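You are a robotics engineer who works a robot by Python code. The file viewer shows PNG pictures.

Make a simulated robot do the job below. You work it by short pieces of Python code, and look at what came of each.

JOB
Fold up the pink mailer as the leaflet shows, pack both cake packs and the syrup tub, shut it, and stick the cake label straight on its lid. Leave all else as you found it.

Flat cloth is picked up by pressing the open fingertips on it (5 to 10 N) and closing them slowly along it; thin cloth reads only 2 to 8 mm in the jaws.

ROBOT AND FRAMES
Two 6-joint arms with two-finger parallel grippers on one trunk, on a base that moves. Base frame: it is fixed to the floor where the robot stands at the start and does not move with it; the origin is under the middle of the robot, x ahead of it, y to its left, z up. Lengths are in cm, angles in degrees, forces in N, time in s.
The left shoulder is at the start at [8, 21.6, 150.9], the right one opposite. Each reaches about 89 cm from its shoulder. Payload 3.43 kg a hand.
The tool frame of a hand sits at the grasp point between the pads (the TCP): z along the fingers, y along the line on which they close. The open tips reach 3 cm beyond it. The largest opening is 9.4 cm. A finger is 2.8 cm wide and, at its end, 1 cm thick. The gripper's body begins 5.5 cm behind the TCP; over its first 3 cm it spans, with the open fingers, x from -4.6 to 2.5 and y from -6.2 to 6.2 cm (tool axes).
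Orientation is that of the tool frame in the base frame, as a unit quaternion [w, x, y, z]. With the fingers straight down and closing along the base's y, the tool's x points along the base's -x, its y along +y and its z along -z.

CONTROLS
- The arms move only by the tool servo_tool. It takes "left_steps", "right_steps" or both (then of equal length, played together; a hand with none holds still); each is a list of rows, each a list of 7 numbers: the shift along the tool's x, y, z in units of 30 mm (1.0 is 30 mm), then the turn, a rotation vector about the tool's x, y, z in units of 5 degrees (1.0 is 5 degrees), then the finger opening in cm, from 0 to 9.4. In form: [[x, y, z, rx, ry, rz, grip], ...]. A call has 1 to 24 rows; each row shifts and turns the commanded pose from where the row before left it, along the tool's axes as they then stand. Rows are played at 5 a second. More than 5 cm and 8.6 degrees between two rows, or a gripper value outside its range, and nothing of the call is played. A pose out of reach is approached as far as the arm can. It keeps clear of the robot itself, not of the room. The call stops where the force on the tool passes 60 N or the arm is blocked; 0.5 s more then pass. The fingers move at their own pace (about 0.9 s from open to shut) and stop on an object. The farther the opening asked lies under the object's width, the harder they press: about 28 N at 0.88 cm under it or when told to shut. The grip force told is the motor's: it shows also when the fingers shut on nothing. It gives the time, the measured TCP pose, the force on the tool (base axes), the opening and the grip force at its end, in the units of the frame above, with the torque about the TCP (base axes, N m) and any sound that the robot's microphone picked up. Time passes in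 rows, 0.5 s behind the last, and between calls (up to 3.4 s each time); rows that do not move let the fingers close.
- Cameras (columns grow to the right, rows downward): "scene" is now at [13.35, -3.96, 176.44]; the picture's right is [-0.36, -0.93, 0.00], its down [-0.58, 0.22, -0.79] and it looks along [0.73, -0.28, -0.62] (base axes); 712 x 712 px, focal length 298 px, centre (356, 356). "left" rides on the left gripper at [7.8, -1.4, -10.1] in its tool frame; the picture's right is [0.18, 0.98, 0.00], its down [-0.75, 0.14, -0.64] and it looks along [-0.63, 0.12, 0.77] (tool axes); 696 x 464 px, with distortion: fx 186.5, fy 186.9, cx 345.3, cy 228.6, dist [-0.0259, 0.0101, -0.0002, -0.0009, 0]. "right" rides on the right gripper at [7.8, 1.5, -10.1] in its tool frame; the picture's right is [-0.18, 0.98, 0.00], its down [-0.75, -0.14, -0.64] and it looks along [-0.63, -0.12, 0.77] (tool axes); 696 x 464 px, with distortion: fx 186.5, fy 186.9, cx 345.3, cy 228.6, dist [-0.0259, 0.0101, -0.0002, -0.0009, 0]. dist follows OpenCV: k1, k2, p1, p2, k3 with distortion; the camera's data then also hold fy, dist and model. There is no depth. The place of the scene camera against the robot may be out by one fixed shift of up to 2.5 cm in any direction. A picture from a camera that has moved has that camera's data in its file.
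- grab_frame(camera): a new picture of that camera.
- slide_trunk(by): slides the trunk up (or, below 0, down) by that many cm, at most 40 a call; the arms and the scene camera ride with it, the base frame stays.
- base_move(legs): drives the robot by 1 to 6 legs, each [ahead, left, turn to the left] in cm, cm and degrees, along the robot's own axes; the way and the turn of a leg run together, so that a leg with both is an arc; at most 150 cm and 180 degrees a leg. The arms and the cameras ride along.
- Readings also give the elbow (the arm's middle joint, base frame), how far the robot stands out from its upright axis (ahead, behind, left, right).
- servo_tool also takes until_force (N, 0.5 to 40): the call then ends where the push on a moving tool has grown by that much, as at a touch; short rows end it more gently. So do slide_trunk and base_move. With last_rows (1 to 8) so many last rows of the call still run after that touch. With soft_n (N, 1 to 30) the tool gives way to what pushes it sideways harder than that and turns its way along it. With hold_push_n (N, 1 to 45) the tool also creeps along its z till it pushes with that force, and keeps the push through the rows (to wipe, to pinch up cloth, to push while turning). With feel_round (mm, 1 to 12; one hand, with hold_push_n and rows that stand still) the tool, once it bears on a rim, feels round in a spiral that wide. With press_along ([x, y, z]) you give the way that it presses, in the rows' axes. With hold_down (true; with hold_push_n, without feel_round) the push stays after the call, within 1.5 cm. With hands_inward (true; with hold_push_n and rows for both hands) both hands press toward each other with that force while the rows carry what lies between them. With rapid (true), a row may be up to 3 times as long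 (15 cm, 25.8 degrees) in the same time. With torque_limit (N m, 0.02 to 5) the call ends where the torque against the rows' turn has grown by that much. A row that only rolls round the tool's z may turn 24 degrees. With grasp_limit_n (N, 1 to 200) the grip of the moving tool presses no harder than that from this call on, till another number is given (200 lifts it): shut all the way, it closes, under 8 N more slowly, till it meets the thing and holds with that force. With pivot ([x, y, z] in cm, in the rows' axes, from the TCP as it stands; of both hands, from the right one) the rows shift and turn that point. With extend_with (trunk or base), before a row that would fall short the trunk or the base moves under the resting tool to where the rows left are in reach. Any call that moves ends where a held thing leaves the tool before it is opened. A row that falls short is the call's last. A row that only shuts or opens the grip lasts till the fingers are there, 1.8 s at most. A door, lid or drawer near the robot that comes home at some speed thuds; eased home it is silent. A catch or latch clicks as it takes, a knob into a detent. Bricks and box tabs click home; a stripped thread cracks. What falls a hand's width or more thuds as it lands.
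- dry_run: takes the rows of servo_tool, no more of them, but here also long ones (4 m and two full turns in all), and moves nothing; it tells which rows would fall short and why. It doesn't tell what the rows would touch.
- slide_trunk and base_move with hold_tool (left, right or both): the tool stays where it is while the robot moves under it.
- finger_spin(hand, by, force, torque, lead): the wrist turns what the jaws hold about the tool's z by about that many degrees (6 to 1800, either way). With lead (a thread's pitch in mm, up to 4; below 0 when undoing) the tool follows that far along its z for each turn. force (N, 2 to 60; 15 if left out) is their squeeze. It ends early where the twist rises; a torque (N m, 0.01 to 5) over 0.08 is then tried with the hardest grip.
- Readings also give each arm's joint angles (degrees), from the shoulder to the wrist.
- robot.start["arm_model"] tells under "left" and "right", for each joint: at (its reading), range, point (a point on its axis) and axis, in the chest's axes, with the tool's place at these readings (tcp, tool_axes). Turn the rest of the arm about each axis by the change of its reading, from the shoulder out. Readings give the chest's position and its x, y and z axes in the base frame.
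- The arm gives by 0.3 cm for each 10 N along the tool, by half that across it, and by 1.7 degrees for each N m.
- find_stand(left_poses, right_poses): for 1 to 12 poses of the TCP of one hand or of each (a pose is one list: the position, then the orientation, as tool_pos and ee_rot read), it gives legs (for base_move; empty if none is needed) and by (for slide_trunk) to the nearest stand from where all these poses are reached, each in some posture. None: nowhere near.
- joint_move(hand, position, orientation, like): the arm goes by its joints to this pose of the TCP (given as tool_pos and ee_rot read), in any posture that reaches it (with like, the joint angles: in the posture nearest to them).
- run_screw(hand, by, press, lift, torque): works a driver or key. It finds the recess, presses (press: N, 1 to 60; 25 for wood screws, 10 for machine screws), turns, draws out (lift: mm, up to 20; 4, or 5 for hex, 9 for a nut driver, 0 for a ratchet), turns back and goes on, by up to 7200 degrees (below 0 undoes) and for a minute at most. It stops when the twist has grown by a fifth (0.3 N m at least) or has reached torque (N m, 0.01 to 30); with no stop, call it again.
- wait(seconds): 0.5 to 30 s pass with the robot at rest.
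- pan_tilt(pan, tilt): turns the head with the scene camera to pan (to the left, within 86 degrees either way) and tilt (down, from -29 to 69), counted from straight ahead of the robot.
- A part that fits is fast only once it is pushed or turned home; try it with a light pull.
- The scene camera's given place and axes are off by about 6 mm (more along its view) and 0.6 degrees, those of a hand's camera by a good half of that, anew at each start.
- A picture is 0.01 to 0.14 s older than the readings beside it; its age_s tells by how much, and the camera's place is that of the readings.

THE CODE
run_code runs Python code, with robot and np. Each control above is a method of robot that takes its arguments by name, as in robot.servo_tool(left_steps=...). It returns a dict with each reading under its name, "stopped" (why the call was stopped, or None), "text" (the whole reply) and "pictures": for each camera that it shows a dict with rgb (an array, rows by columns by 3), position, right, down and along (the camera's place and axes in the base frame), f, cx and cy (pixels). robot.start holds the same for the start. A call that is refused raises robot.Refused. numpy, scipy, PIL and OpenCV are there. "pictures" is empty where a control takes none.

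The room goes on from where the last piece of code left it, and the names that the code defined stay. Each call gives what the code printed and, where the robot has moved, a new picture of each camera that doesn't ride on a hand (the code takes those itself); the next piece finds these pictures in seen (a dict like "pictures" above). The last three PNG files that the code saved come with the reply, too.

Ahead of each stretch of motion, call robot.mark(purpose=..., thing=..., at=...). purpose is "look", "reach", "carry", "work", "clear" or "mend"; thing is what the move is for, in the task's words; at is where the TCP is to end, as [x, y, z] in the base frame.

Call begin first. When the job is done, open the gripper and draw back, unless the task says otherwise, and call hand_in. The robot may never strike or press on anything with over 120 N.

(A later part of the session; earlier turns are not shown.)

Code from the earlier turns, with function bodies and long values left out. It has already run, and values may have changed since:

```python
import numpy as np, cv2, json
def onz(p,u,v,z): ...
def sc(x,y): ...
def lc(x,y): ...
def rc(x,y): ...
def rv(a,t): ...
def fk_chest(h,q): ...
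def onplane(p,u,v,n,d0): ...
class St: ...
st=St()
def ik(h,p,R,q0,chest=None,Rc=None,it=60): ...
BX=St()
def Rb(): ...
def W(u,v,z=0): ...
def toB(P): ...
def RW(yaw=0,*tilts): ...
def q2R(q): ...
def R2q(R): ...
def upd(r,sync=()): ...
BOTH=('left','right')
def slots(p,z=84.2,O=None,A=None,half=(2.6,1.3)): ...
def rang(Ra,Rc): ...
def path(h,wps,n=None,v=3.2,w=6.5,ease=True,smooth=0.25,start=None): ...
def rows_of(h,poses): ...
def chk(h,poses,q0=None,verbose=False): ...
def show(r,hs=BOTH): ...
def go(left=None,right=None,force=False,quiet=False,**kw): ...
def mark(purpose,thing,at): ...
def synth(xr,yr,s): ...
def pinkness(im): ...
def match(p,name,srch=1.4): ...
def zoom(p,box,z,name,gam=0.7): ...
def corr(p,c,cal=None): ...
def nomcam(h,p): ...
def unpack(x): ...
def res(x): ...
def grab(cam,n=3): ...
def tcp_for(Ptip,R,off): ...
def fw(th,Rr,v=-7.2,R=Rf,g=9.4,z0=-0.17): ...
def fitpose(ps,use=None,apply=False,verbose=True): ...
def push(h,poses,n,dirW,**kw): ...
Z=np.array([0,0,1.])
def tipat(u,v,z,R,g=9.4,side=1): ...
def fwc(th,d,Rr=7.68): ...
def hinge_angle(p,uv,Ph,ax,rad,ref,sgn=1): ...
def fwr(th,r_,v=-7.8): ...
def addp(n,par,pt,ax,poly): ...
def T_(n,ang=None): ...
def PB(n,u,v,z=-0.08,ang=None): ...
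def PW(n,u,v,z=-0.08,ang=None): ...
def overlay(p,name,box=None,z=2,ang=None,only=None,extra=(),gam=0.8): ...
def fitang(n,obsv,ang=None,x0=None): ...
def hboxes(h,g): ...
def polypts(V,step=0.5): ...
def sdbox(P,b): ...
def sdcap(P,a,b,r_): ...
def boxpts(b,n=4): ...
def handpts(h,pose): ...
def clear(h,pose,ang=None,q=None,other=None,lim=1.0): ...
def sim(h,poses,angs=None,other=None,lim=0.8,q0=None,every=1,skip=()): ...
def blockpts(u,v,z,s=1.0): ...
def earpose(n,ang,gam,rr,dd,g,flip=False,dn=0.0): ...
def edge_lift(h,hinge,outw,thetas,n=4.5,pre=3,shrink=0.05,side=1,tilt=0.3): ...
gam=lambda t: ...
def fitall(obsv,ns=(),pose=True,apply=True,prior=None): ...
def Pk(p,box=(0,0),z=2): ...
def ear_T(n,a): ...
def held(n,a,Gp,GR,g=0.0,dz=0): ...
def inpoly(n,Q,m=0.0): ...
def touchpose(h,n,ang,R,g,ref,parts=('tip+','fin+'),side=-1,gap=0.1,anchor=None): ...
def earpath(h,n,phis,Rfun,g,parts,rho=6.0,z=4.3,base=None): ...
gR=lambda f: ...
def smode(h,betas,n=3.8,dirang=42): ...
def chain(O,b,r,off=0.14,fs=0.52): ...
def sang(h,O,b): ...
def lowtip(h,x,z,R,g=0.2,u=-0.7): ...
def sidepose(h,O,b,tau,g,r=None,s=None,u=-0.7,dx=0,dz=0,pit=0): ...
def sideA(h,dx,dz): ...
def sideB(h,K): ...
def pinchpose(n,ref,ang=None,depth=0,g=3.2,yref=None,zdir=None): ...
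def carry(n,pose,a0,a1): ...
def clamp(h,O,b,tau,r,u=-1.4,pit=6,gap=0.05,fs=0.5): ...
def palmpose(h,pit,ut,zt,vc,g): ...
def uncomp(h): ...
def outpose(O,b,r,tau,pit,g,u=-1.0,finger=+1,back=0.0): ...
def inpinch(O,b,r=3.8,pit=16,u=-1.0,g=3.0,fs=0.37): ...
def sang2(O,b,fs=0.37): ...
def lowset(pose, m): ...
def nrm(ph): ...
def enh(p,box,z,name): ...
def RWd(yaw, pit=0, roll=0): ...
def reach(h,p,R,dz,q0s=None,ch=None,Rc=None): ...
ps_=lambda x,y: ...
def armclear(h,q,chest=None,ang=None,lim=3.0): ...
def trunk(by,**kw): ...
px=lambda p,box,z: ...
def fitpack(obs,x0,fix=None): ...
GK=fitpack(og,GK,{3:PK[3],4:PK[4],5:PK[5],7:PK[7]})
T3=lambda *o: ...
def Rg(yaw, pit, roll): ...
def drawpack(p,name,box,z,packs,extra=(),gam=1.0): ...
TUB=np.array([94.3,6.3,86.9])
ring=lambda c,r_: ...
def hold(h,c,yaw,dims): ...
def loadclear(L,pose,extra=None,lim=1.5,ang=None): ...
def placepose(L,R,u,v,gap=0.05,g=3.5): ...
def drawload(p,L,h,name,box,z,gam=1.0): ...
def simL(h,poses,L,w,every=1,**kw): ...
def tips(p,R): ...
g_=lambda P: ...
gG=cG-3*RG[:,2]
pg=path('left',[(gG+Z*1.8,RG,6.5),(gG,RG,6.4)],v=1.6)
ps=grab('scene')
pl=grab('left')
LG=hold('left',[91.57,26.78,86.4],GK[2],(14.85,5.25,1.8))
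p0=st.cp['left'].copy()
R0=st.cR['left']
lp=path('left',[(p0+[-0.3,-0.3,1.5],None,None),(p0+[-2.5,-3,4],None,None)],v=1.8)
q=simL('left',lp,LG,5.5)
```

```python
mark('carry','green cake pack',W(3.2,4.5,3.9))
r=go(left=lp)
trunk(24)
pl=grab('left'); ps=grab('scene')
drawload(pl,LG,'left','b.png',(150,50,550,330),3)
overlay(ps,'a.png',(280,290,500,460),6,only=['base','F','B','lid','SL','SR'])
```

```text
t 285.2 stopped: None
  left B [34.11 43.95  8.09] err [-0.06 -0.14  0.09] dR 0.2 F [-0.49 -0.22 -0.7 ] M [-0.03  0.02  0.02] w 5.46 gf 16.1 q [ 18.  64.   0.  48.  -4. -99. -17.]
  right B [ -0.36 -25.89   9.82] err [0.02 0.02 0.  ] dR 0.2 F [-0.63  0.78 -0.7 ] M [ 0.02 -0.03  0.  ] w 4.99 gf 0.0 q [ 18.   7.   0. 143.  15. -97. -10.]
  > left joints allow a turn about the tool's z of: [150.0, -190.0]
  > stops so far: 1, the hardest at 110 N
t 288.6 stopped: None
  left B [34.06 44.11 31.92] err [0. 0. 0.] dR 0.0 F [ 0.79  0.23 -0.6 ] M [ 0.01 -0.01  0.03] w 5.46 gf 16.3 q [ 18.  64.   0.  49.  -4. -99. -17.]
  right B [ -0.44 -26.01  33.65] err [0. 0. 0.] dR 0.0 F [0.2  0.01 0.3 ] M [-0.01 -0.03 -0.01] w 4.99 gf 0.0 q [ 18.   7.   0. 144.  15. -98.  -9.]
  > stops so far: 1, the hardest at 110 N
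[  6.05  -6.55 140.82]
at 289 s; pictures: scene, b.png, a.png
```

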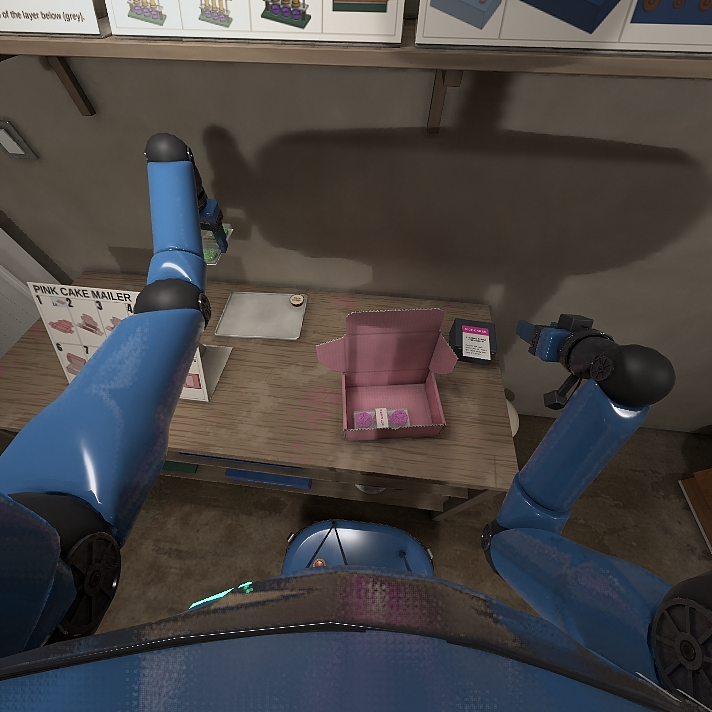

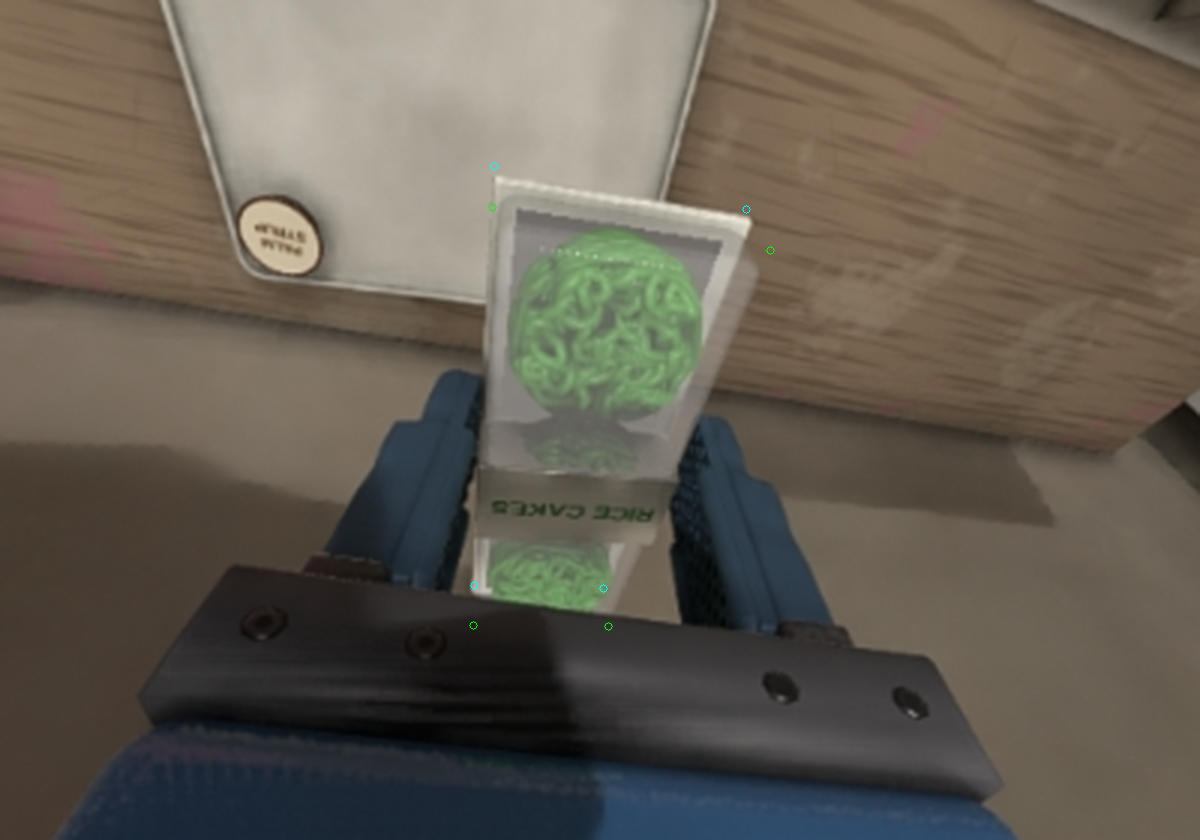

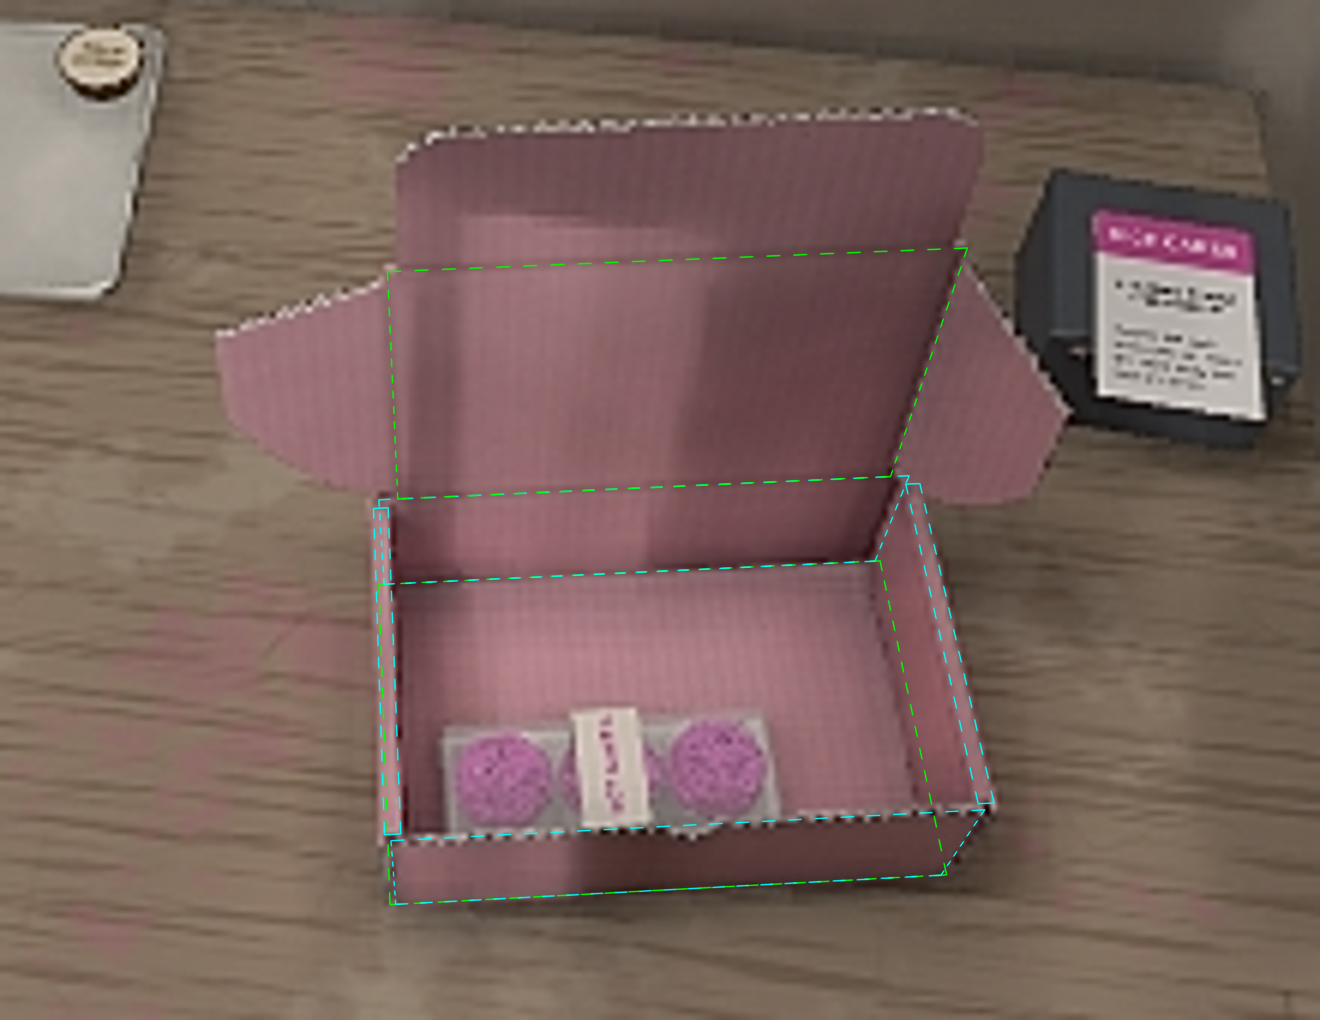

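```python
f=px(ps,(280,290),6)
for nm,(x,y),z in (('bandFL',(571,712),87.0),('bandFR',(636,708),87.0),('FL',(443,728),87.0),('FR',(762,714),87.0),('backfloor',(640,571),85.2),('fronttop',(560,830),92.95)):
    p_,uv=f(x,y); print(nm,toB(onz(p_,*uv,z)))
for roll in (7.5,10,12,14):
  for uc in (3.4,3.7):
    R=Rg(-90+BX.A+1.5,12,roll); pp=placepose(LG,R,uc,2.4)
    print(roll,uc,toB(pp[0]),{k:float(v) for k,v in clear('left',(pp[0],R,6.0),None,None,None,1).items() if 'table' not in k})
```

```text
bandFL [-0.11  3.72  1.8 ]
bandFR [-0.08  0.77  1.8 ]
FL [-0.58  9.54  1.8 ]
FR [-0.67 -4.9   1.8 ]
backfloor [ 7.85 -0.47  0.  ]
fronttop [-7.76  5.21  7.75]
7.5 3.4 [3.13 4.62 3.77] {'tip-/base': 0.08, 'tip+/B': 0.35, 'fin+/B': 0.21, 'fin+/lid': 0.71, 'body/lid': 0.26}
7.5 3.7 [3.43 4.62 3.77] {'tip+/base': 0.98, 'tip-/base': 0.07, 'tip+/B': 0.06, 'fin+/B': -0.09, 'fin+/lid': 0.41, 'body/lid': -0.03}
10 3.4 [3.01 4.62 3.85] {'tip-/base': 0.03, 'tip+/B': 0.36, 'fin+/B': 0.33, 'fin+/lid': 0.96, 'body/lid': 0.64}
10 3.7 [3.31 4.62 3.85] {'tip-/base': 0.05, 'tip+/B': 0.06, 'fin+/B': 0.04, 'fin+/lid': 0.66, 'body/lid': 0.34}
12 3.4 [2.91 4.62 3.93] {'tip-/base': -0.01, 'tip+/B': 0.41, 'fin+/B': 0.48, 'body/lid': 0.94}
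12 3.7 [3.21 4.62 3.93] {'tip-/base': 0.07, 'tip+/B': 0.11, 'fin+/B': 0.19, 'fin+/lid': 0.84, 'body/lid': 0.64}
14 3.4 [2.81 4.61 4.  ] {'tip-/base': -0.05, 'tip+/B': 0.41, 'fin+/B': 0.58}
14 3.7 [3.11 4.61 4.  ] {'tip-/base': 0.05, 'tip+/B': 0.12, 'fin+/B': 0.29, 'body/lid': 0.95}
at 289 s; pictures: none, as the robot has not moved
```

```python
LG['c']=LG['c']+[-0.15,0.05,0.1]
print(np.degrees(np.arctan2((Rg(-90+BX.A,12,10)@LG['R'])[1,0],(Rg(-90+BX.A,12,10)@LG['R'])[0,0]))-BX.A)
Rpl=Rg(-90+BX.A,12,10); pp=placepose(LG,Rpl,3.8,2.3)
over=(pp[0]+Z*9.8+Rb()@[-1.8,0,0],Rpl,3.5); mid=(pp[0]+Z*3.6+Rb()@[-0.35,0,0],Rpl,3.5)
cpath=path('left',[(W(22,37,25),Rg(-35,15,12),3.5),(W(9,33.5,17.5),Rg(-68,13,13),3.5),(W(0,27,14.6),Rg(-88,12,12),3.5),(W(-0.5,13,14),Rg(-91,12,11),3.5),over],v=3.9,smooth=0.4)
q=simL('left',cpath,LG,5.46)
dpath=path('left',[mid],start=over,v=2.4)
q=simL('left',dpath,LG,5.46,q0=q)
```

```text
-90.11350140694239
0 [33.4 43.7 31.5] [  18   62   53   -4 -100  -19] dq4  {} L {} {}
1 [31.2 42.4 30.3] [  17   55   64   -3 -104  -23] dq11  {} L {} {}
2 [28.4 40.8 28.7] [  16   48   75   -2 -107  -29] dq11  {} L {} {}
3 [25.6 39.2 27.1] [  15   41   85   -1 -109  -34] dq9  {} L {} {}
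4 [22.8 37.8 25.5] [  15   35   93    0 -109  -39] dq7  {} L {} {}
5 [20.1 36.7 23.9] [  15   30   99    2 -110  -45] dq6  {} L {} {}
6 [17.5 35.8 22.4] [  15   25  104    4 -111  -51] dq5  {} L {} {}
7 [14.9 35.1 20.9] [  15   21  109    6 -111  -57] dq5  {} L {} {}
8 [12.2 34.3 19.4] [  15   16  112    7 -111  -62] dq5  {} L {} {}
9 [ 9.5 33.1 18.1] [  14   12  116    9 -111  -68] dq5  {} L {} {}
10 [ 6.7 31.6 16.9] [  13    7  120   10 -111  -73] dq4  {} L {} {}
11 [ 3.9 29.6 15.9] [  11    3  123   11 -112  -77] dq4  {} L {} {}
12 [ 1.8 26.9 15.1] [   7    0  125   11 -112  -79] dq3  {} L {} {}
13 [ 0.4 23.8 14.6] [   2   -2  126   11 -111  -77] dq5  {} L {} {}
14 [-0.2 20.2 14.3] [  -5   -2  126    9 -109  -72] dq6  {} L {} {}
15 [-0.2 16.3 14.1] [ -11    0  123    8 -109  -67] dq6  {} L {} {}
16 [ 0.1 12.4 14. ] [ -17    3  120    6 -108  -62] dq5  {} L {} {}
17 [ 0.6  8.5 13.8] [ -22    6  115    5 -107  -58] dq4  {} L {} {}
18 [ 1.4  5.7 13.7] [ -25   10  111    5 -106  -56] dq4  {} L {} {}
19 [ 1.6  4.7 13.7] [ -26   11  110    4 -105  -55] dq1  {} L {} {}
0 [ 1.7  4.7 13.2] [ -26   10  109    5 -104  -55] dq0  {} L {} {}
1 [ 2.1  4.7 11.6] [ -26   10  106    5 -101  -56] dq2  {} L {'eBL': 1.88, 'SL': 1.87, 'IL': 1.87} {}
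2 [2.6 4.7 9.7] [-25  10 103   5 -98 -56] dq3  {} L {'eFL': 1.7, 'eBL': 1.55, 'SL': 1.87, 'IL': 1.87} {}
3 [2.9 4.7 8.1] [-25   9 100   5 -95 -57] dq2  {'tip+/B': 0.74, 'fin+/B': 0.81, 'fin+/lid': 0.76, 'body/lid': 0.92} L {'B': 1.93, 'eFL': 1.86, 'eBL': 1.56, 'IL': 1.87} {}
4 [3.1 4.7 7.5] [-25   9  99   5 -94 -57] dq0  {'tip+/B': 0.62, 'fin+/B': 0.57, 'fin+/lid': 0.57, 'body/lid': 0.73} L {'B': 1.79, 'eFL': 1.94, 'eBL': 1.58, 'IL': 1.87} {}
at 289 s; pictures: none, as the robot has not moved
```

```python
dpath=path('left',[mid],start=over,n=4)
mark('carry','green cake pack',pp[0])
r=go(left=cpath+dpath)
pl=grab('left'); overlay(pl,'b.png',(150,0,550,330),3.4,only=['base','F','B','SL'],gam=0.7)
```

```text
t 293.8 stopped: None
  left B [2.9  4.62 7.87] err [-0.15 -0.07  0.36] dR 0.4 F [ 0.1  0.  -0.8] M [ 0.02  0.   -0.02] w 5.46 gf 16.4 q [-25.   9.   0. 100.   5. -95. -57.]
  right B [ -0.33 -25.91  33.69] err [0.11 0.09 0.04] dR 0.1 F [-0.11  0.4   0.2 ] M [-0.02 -0.    0.03] w 4.99 gf 0.1 q [ 18.   7.   0. 144.  15. -98.  -9.]
  > left joints allow a turn about the tool's z of: [110.0, -220.0]
  > stops so far: 1, the hardest at 110 N
at 294 s; pictures: scene, b.png
```

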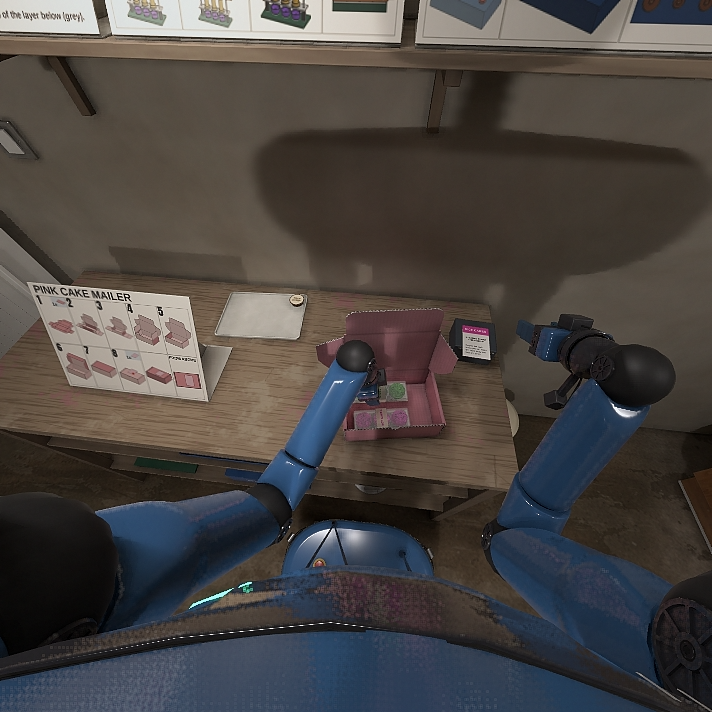

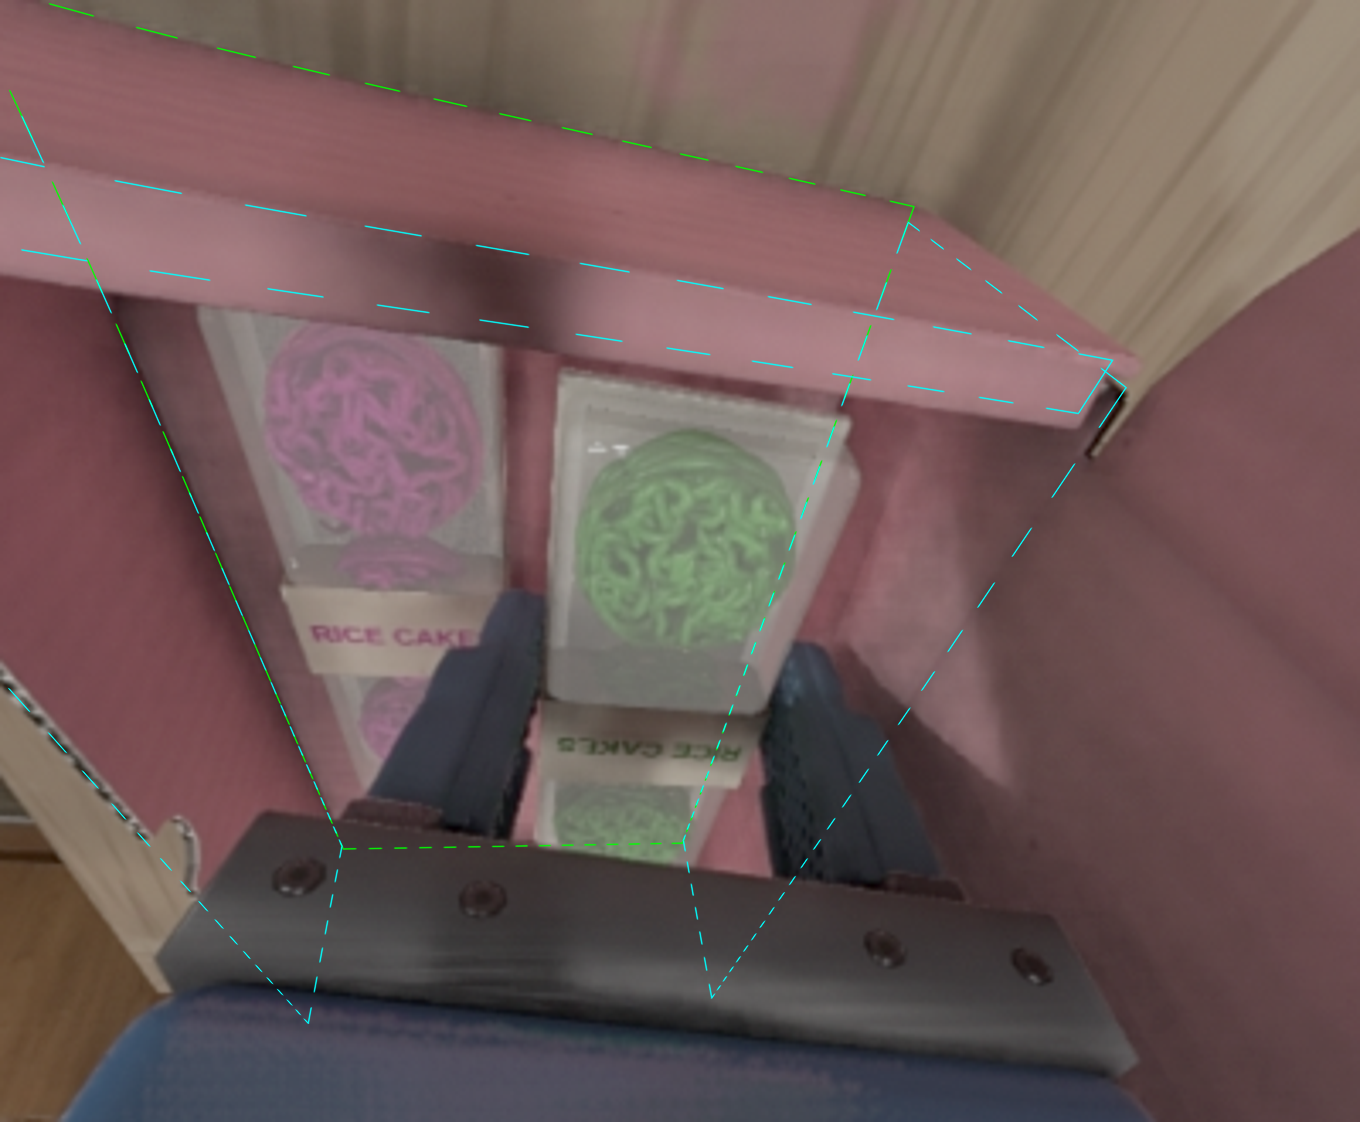

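```python
f=px(pl,(150,0),3.4)
for nm,(x,y),z in (('pinkFar top',(505,400),87.0),('band far',(503,590),87.0),('band near',(283,587),87.0),('front floor',(112,298),85.2)):
    p_,uv=f(x,y); print(nm,toB(onz(p_,*uv,z)))
P,R=st.p['left'],st.R['left']
for nm,(x,y) in (('near tip outer',(501,594)),('near tip inner',(541,596)),('far tip inner',(790,646)),('far tip outer',(822,648)),('near step',(447,650)),('far step',(876,722)),('near root',(372,797)),('far root',(942,872))):
    p_,uv=f(x,y); Q=onplane(p_,*uv,R[:,0],R[:,0]@P+1.3); print(nm,((Q-P)@R).round(2),toB(Q))
print(toB(pp[0]))
```

```text
pinkFar top [-0.21  8.33  1.8 ]
band far [-0.37  3.64  1.8 ]
band near [-5.68  3.33  1.8 ]
front floor [-7.68  8.55  0.  ]
near tip outer [ 1.3  -3.81  2.9 ] [-0.3   5.29  4.14]
near tip inner [ 1.3  -2.98  3.14] [0.56 5.23 4.06]
far tip inner [1.3  2.75 2.83] [6.15 5.28 5.36]
far tip outer [1.3  3.56 3.02] [6.97 5.24 5.32]
near step [ 1.3  -4.25  0.21] [-1.19  5.86  6.65]
far step [1.3  4.14 0.15] [7.06 5.85 8.17]
near root [ 1.3  -4.14 -3.89] [-1.79  6.74 10.61]
far root [ 1.3   4.17 -3.81] [ 6.41  6.7  12.  ]
[3.4  4.7  3.91]
at 294 s; pictures: none, as the robot has not moved
```

```python
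upd(st.r,BOTH); R0=Rg(-90+BX.A,12,9)
r=go(left=path('left',[(W(3.3,4.6,6.0),R0,3.5),(W(3.33,4.6,3.55),R0,3.5)],n=5,ease=False),until_force=2.2)
pl=grab('left'); overlay(pl,'b.png',(150,0,550,330),3.0,only=['base','F','B','SL'],gam=0.7)
```

```text
t 296.3 stopped: stopped in row 5 (left hand): the force on the tool changed by as much as was asked; the commanded pose now lies on the row's line, as far along as the tool got
  left B [3.41 4.54 3.91] err [0. 0. 0.] dR 0.0 F [-0.51  0.28  1.6 ] M [-0.01  0.04  0.02] w 5.46 gf 15.9 q [-24.  10.   0.  93.   5. -89. -58.]
  right B [ -0.33 -25.92  33.67] err [ 0.   -0.01 -0.02] dR 0.0 F [ 0.1  0.1 -0.4] M [ 0.   -0.01  0.01] w 4.99 gf 0.1 q [ 18.   7.   0. 144.  15. -98.  -9.]
  > left joints allow a turn about the tool's z of: [110.0, -230.0]
  > stops so far: 1, the hardest at 110 N
  > stopped in row 5 (left hand): the force on the tool changed by as much as was asked; the commanded pose now lies on the row's line, as far along as the tool got
at 296 s; pictures: scene, b.png
```

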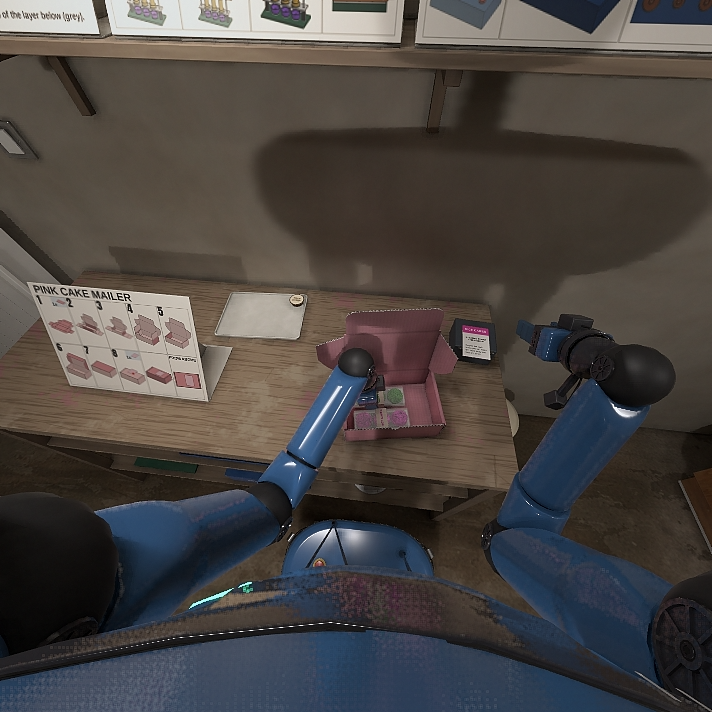

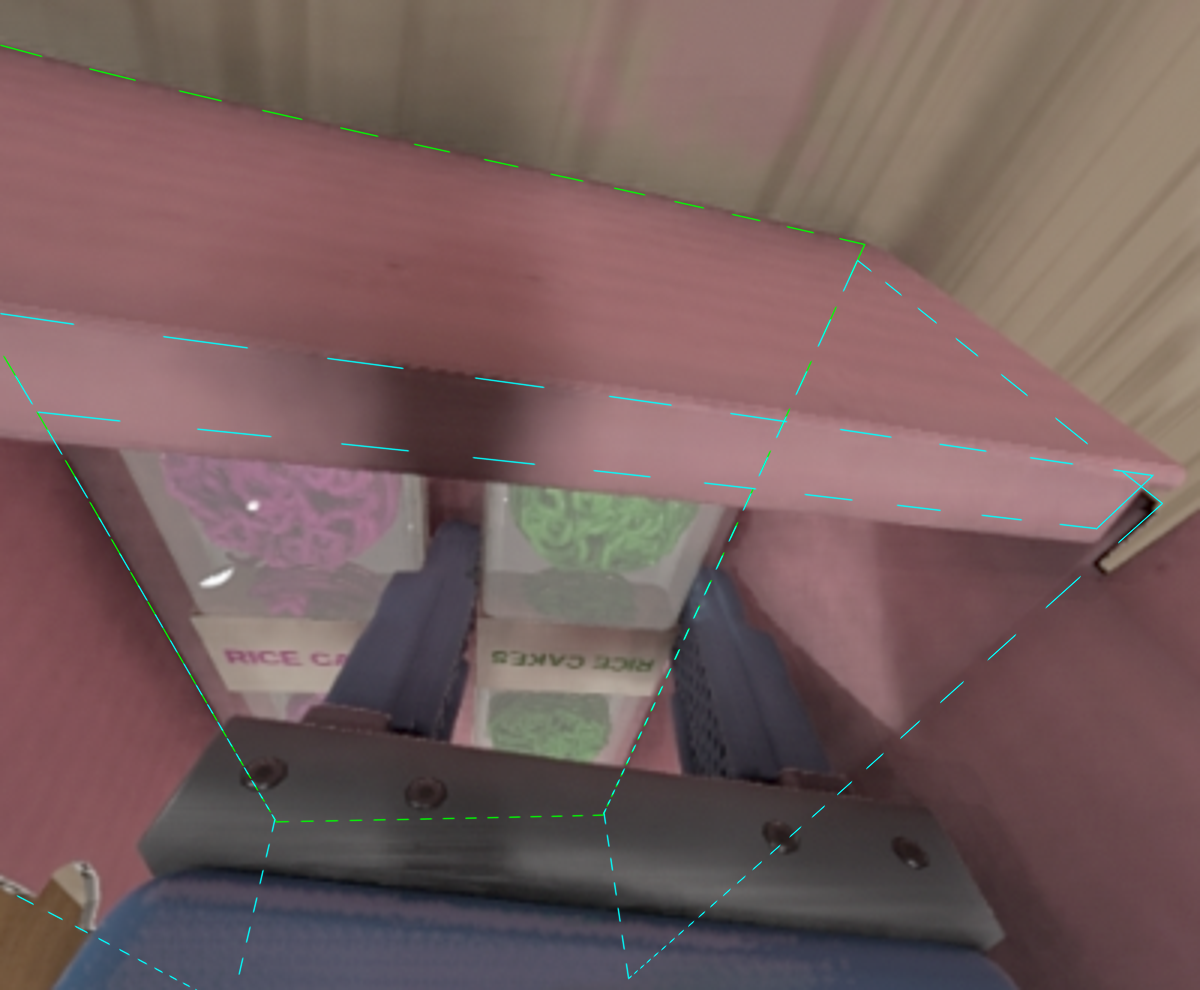

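```python
ps=grab('scene'); zoom(ps,(270,280,330,330),16,'a.png',0.9)
TUB=np.array([94.55,7.1,86.9])
for dz in (-24,-26):
  for yaw in (-10,-25,-40,-55):
    for roll in (0,):
      for pit in range(14,50,2):
        R=Rg(yaw,pit,roll); p=TUB+[0,0,-1.1]-R@[1.2,0,2.9]
        q,e,er,pts=reach('left',p,R,dz,[np.array([0,70,0,30,0,-70,-20.])])
        if e<0.05 and er<0.2 and q[3]>17:
            print(dz,yaw,pit,roll,p.round(1),np.delete(q,2).round(),armclear('left',q,st.chest+Z*dz,lim=6)[0],{k:float(v) for k,v in clear('left',(p,R,6.2),None,None,None,2).items() if 'tip' not in k}); break
```

```text
-24 -10 28 0 [94.3  7.2 88.9] [  6.  70.  26.   3. -68.  -7.] {} {'fin+/tray': 1.26, 'fin-/tray': 1.27}
-24 -25 30 0 [94.2  7.3 88.9] [  9.  70.  25.  13. -68. -26.] {} {'fin+/tray': 1.18, 'fin-/tray': 1.17}
-24 -40 36 0 [94.   7.6 88.9] [ 12.  69.  24.  25. -67. -46.] {} {'fin+/tray': 1.13, 'fin-/tray': 1.11}
-26 -10 28 0 [94.3  7.2 88.9] [  6.  70.  29.   3. -71.  -7.] {} {'fin+/tray': 1.26, 'fin-/tray': 1.27}
-26 -25 28 0 [94.3  7.2 88.9] [  9.  76.  17.  12. -67. -25.] {} {'fin+/tray': 1.23, 'fin-/tray': 1.22}
-26 -40 34 0 [94.1  7.5 88.9] [ 12.  73.  21.  23. -69. -45.] {} {'fin+/tray': 1.2, 'fin-/tray': 1.14}
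at 296 s; pictures: a.png
```

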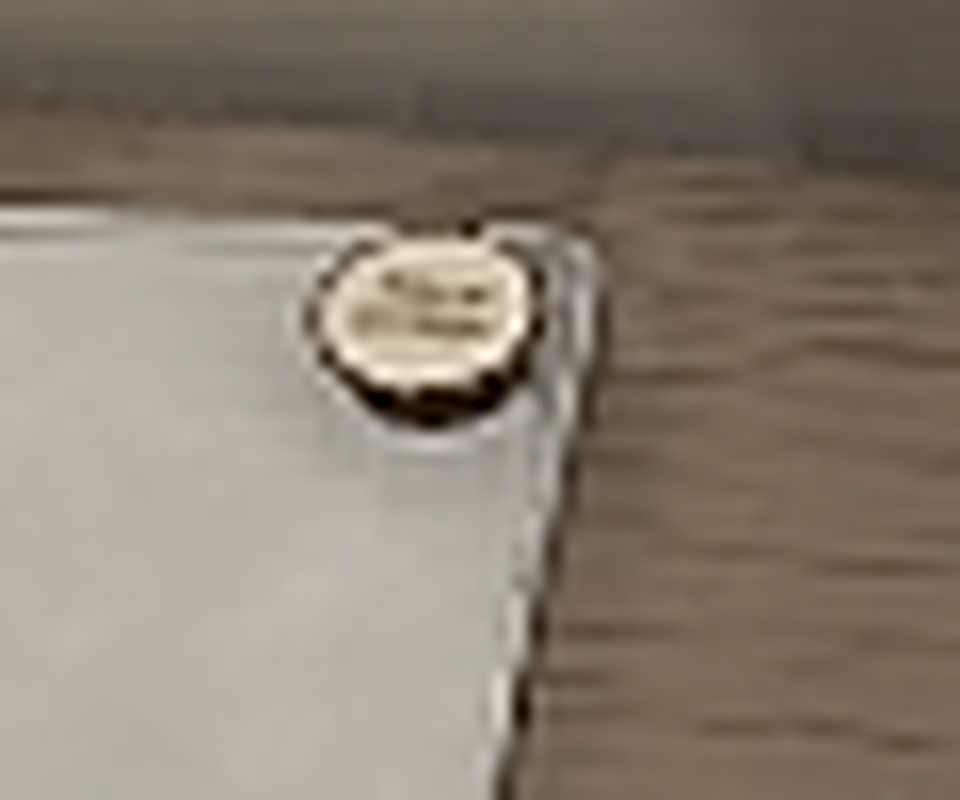

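```python
p0=st.cp['left'].copy(); R0=st.cR['left']
opn=[(p0+Rb()@[-0.12,0,0.08],R0,6.0)]*2
RT=Rg(-30,32,0); gT=TUB+[0,0,-1.1]-RT@[1.2,0,2.9]
preT=(gT+Z*29.5+[-1,0,0],RT,6.6)
back=path('left',[(opn[0][0]+Rb()@[-0.25,0,3],None,6.0),(W(1.3,5.5,12.5),Rg(-91,12,9),6.0),(W(0.5,20,15),Rg(-80,14,10),6.3),(W(12,27,21),Rg(-52,22,10),6.6),(W(28,28,28.5),Rg(-36,29,4),6.6),preT],start=opn[0],v=4.0,smooth=0.4)
q=simL('left',opn[:1]+back,None,0)
print(armclear('left',q,st.chest-Z*24,lim=6)[0])
```

```text
0 [3.3 4.5 4. ] [-25  10  93   5 -89 -57] dq0  {'tip-/base': 0.21, 'tip+/B': 0.2, 'fin+/B': 0.03, 'fin+/lid': 0.61, 'body/lid': 0.17, 'tip-/table': 0.41} L  {}
1 [3.2 4.5 5. ] [-25  10  95   5 -91 -57] dq1  {'tip+/B': 0.25, 'fin+/B': 0.17, 'fin+/lid': 0.54, 'body/lid': 0.3} L  {}
2 [2.7 4.7 7.9] [-25  10 100   5 -96 -56] dq5  {'tip+/B': 0.79, 'fin+/B': 0.71, 'fin+/lid': 0.71} L  {}
3 [ 1.6  5.6 11.5] [ -25    9  108    5 -103  -56] dq7  {} L  {}
4 [ 1.1  8.6 13. ] [ -21    7  114    6 -106  -56] dq6  {} L  {}
5 [ 0.9 12.6 13.7] [ -16    4  119    7 -107  -58] dq5  {} L  {}
6 [ 0.7 16.5 14.4] [ -10    1  123    8 -109  -60] dq5  {} L  {}
7 [ 1.1 19.9 15.2] [  -5    1  125    9 -110  -61] dq5  {} L  {}
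8 [ 3.5 21.8 16.6] [  -1    3  124   10 -111  -58] dq3  {} L  {}
9 [ 6.2 23.5 18. ] [   2    7  122   11 -111  -55] dq3  {} L  {}
10 [ 8.9 25.1 19.4] [   5   11  120   11 -110  -51] dq4  {} L  {}
11 [11.7 26.6 20.8] [   7   15  117   11 -109  -46] dq4  {} L  {}
12 [15.1 27.2 22.5] [   8   20  112   12 -109  -43] dq5  {} L  {}
13 [18.7 27.4 24.1] [   9   26  106   12 -107  -39] dq6  {} L  {}
14 [22.3 27.6 25.8] [   9   31   99   13 -105  -36] dq6  {} L  {}
15 [26.  27.9 27.5] [  10   37   92   13 -102  -33] dq7  {} L  {}
16 [29.7 28.  29.1] [ 10  43  83  14 -99 -30] dq8  {} L  {}
17 [33.4 27.9 30.5] [ 10  49  72  14 -94 -29] dq10  {} L  {}
18 [37.2 27.9 31.8] [ 10  57  59  15 -88 -28] dq12  {} L  {}
19 [40.  27.8 32.9] [ 10  64  47  15 -82 -28] dq12  {} L  {}
20 [41.  27.8 33.2] [ 10  66  42  15 -80 -29] dq5  {} L  {}
{}
at 296 s; pictures: none, as the robot has not moved
```

```python
mark('clear','green cake pack',opn[-1][0])
r=go(left=opn)
if not r['stopped'] and st.w['left']>5.8:
    mark('reach','syrup tub',gT)
    r=go(left=back)
ps=grab('scene'); overlay(ps,'a.png',(280,290,500,460),6,only=['base','F','B','lid','SL','SR'])
plH=grab('left'); drawpack(plH,'b.png',(200,100,500,300),4,[],ring(TUB,2.55))
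```

```text
t 297.3 stopped: None
  left B [3.28 4.67 4.  ] err [-0.    0.13  0.01] dR 0.2 F [-0.22  0.69  0.4 ] M [ 0.03 -0.01  0.  ] w 6.19 gf 0.0 q [-25.  10.   0.  93.   5. -89. -57.]
  right B [ -0.31 -25.93  33.67] err [ 0.02 -0.02 -0.02] dR 0.0 F [ 0.21 -0.29 -0.6 ] M [ 0.03 -0.04 -0.02] w 4.99 gf 0.0 q [ 18.   7.   0. 144.  15. -98.  -9.]
  > left joints allow a turn about the tool's z of: [110.0, -230.0]
  > stops so far: 1, the hardest at 110 N
t 301.9 stopped: None
  left B [40.87 28.01 33.51] err [-0.09  0.22  0.31] dR 0.2 F [-0.91  0.17 -0.2 ] M [-0.    0.01  0.02] w 6.58 gf 0.0 q [ 10.  66.   0.  43.  16. -80. -28.]
  right B [ -0.33 -25.91  33.68] err [ 0.    0.   -0.01] dR 0.0 F [0.18 0.51 0.5 ] M [ 0.01  0.02 -0.04] w 4.99 gf 0.0 q [ 18.   7.   0. 144.  15. -98.  -9.]
  > left joints allow a turn about the tool's z of: [140.0, -200.0]
  > stops so far: 1, the hardest at 110 N
at 302 s; pictures: scene, a.png, b.png
```

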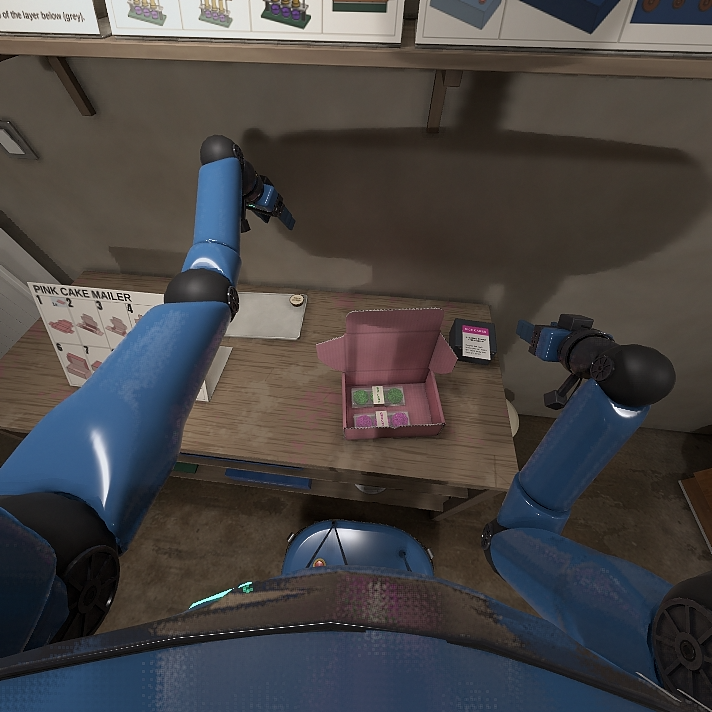

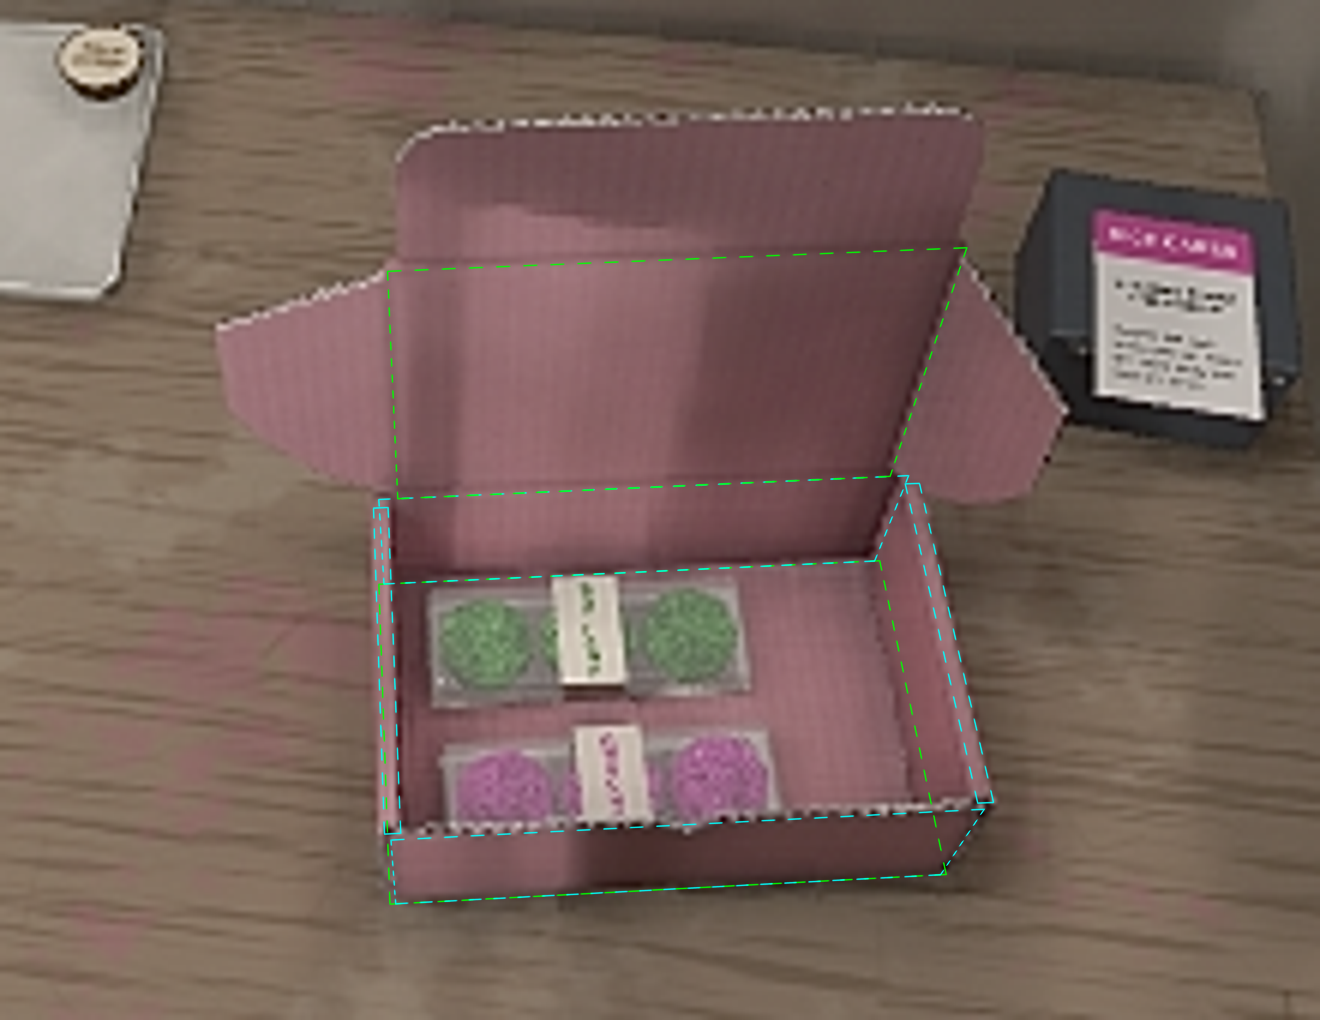

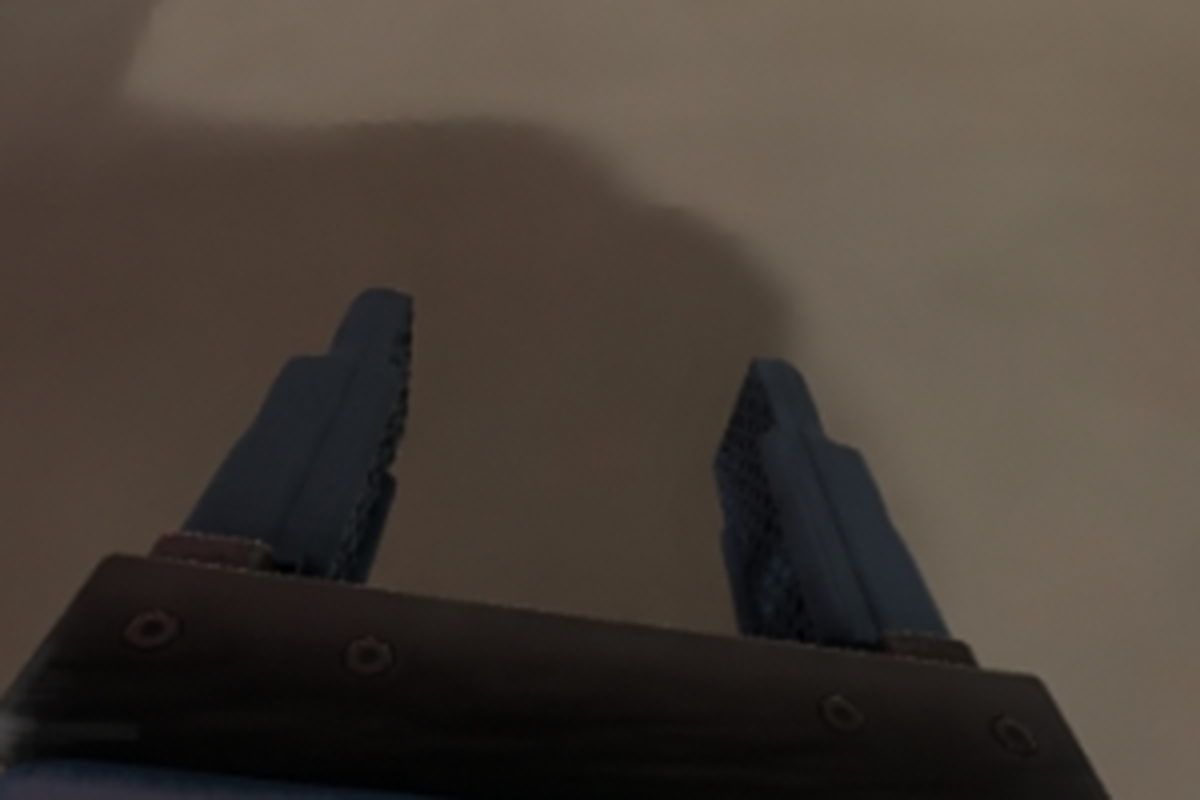

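```python
BX.O=BX.O+Rb()@[0.3,0,0]
trunk(-24)
pl=grab('left'); drawpack(pl,'b.png',(250,50,470,230),5.5,[],ring(TUB,2.55))
drawpack(plH,'a.png',(250,0,470,100),5.5,[],ring(TUB,2.55))
```

```text
t 305.4 stopped: None
  left B [40.68 27.94  9.55] err [0. 0. 0.] dR 0.0 F [-0.69 -0.32  0.8 ] M [ 0.01  0.01 -0.02] w 6.58 gf 0.1 q [ 10.  66.   0.  43.  16. -80. -28.]
  right B [ -0.63 -25.95   9.81] err [0. 0. 0.] dR 0.0 F [0.19 0.41 1.  ] M [-0.    0.04 -0.03] w 4.99 gf 0.1 q [ 18.   7.   0. 144.  15. -98.  -9.]
  > stops so far: 1, the hardest at 110 N
[  6.01  -6.63 116.88]
at 305 s; pictures: scene, b.png, a.png
```

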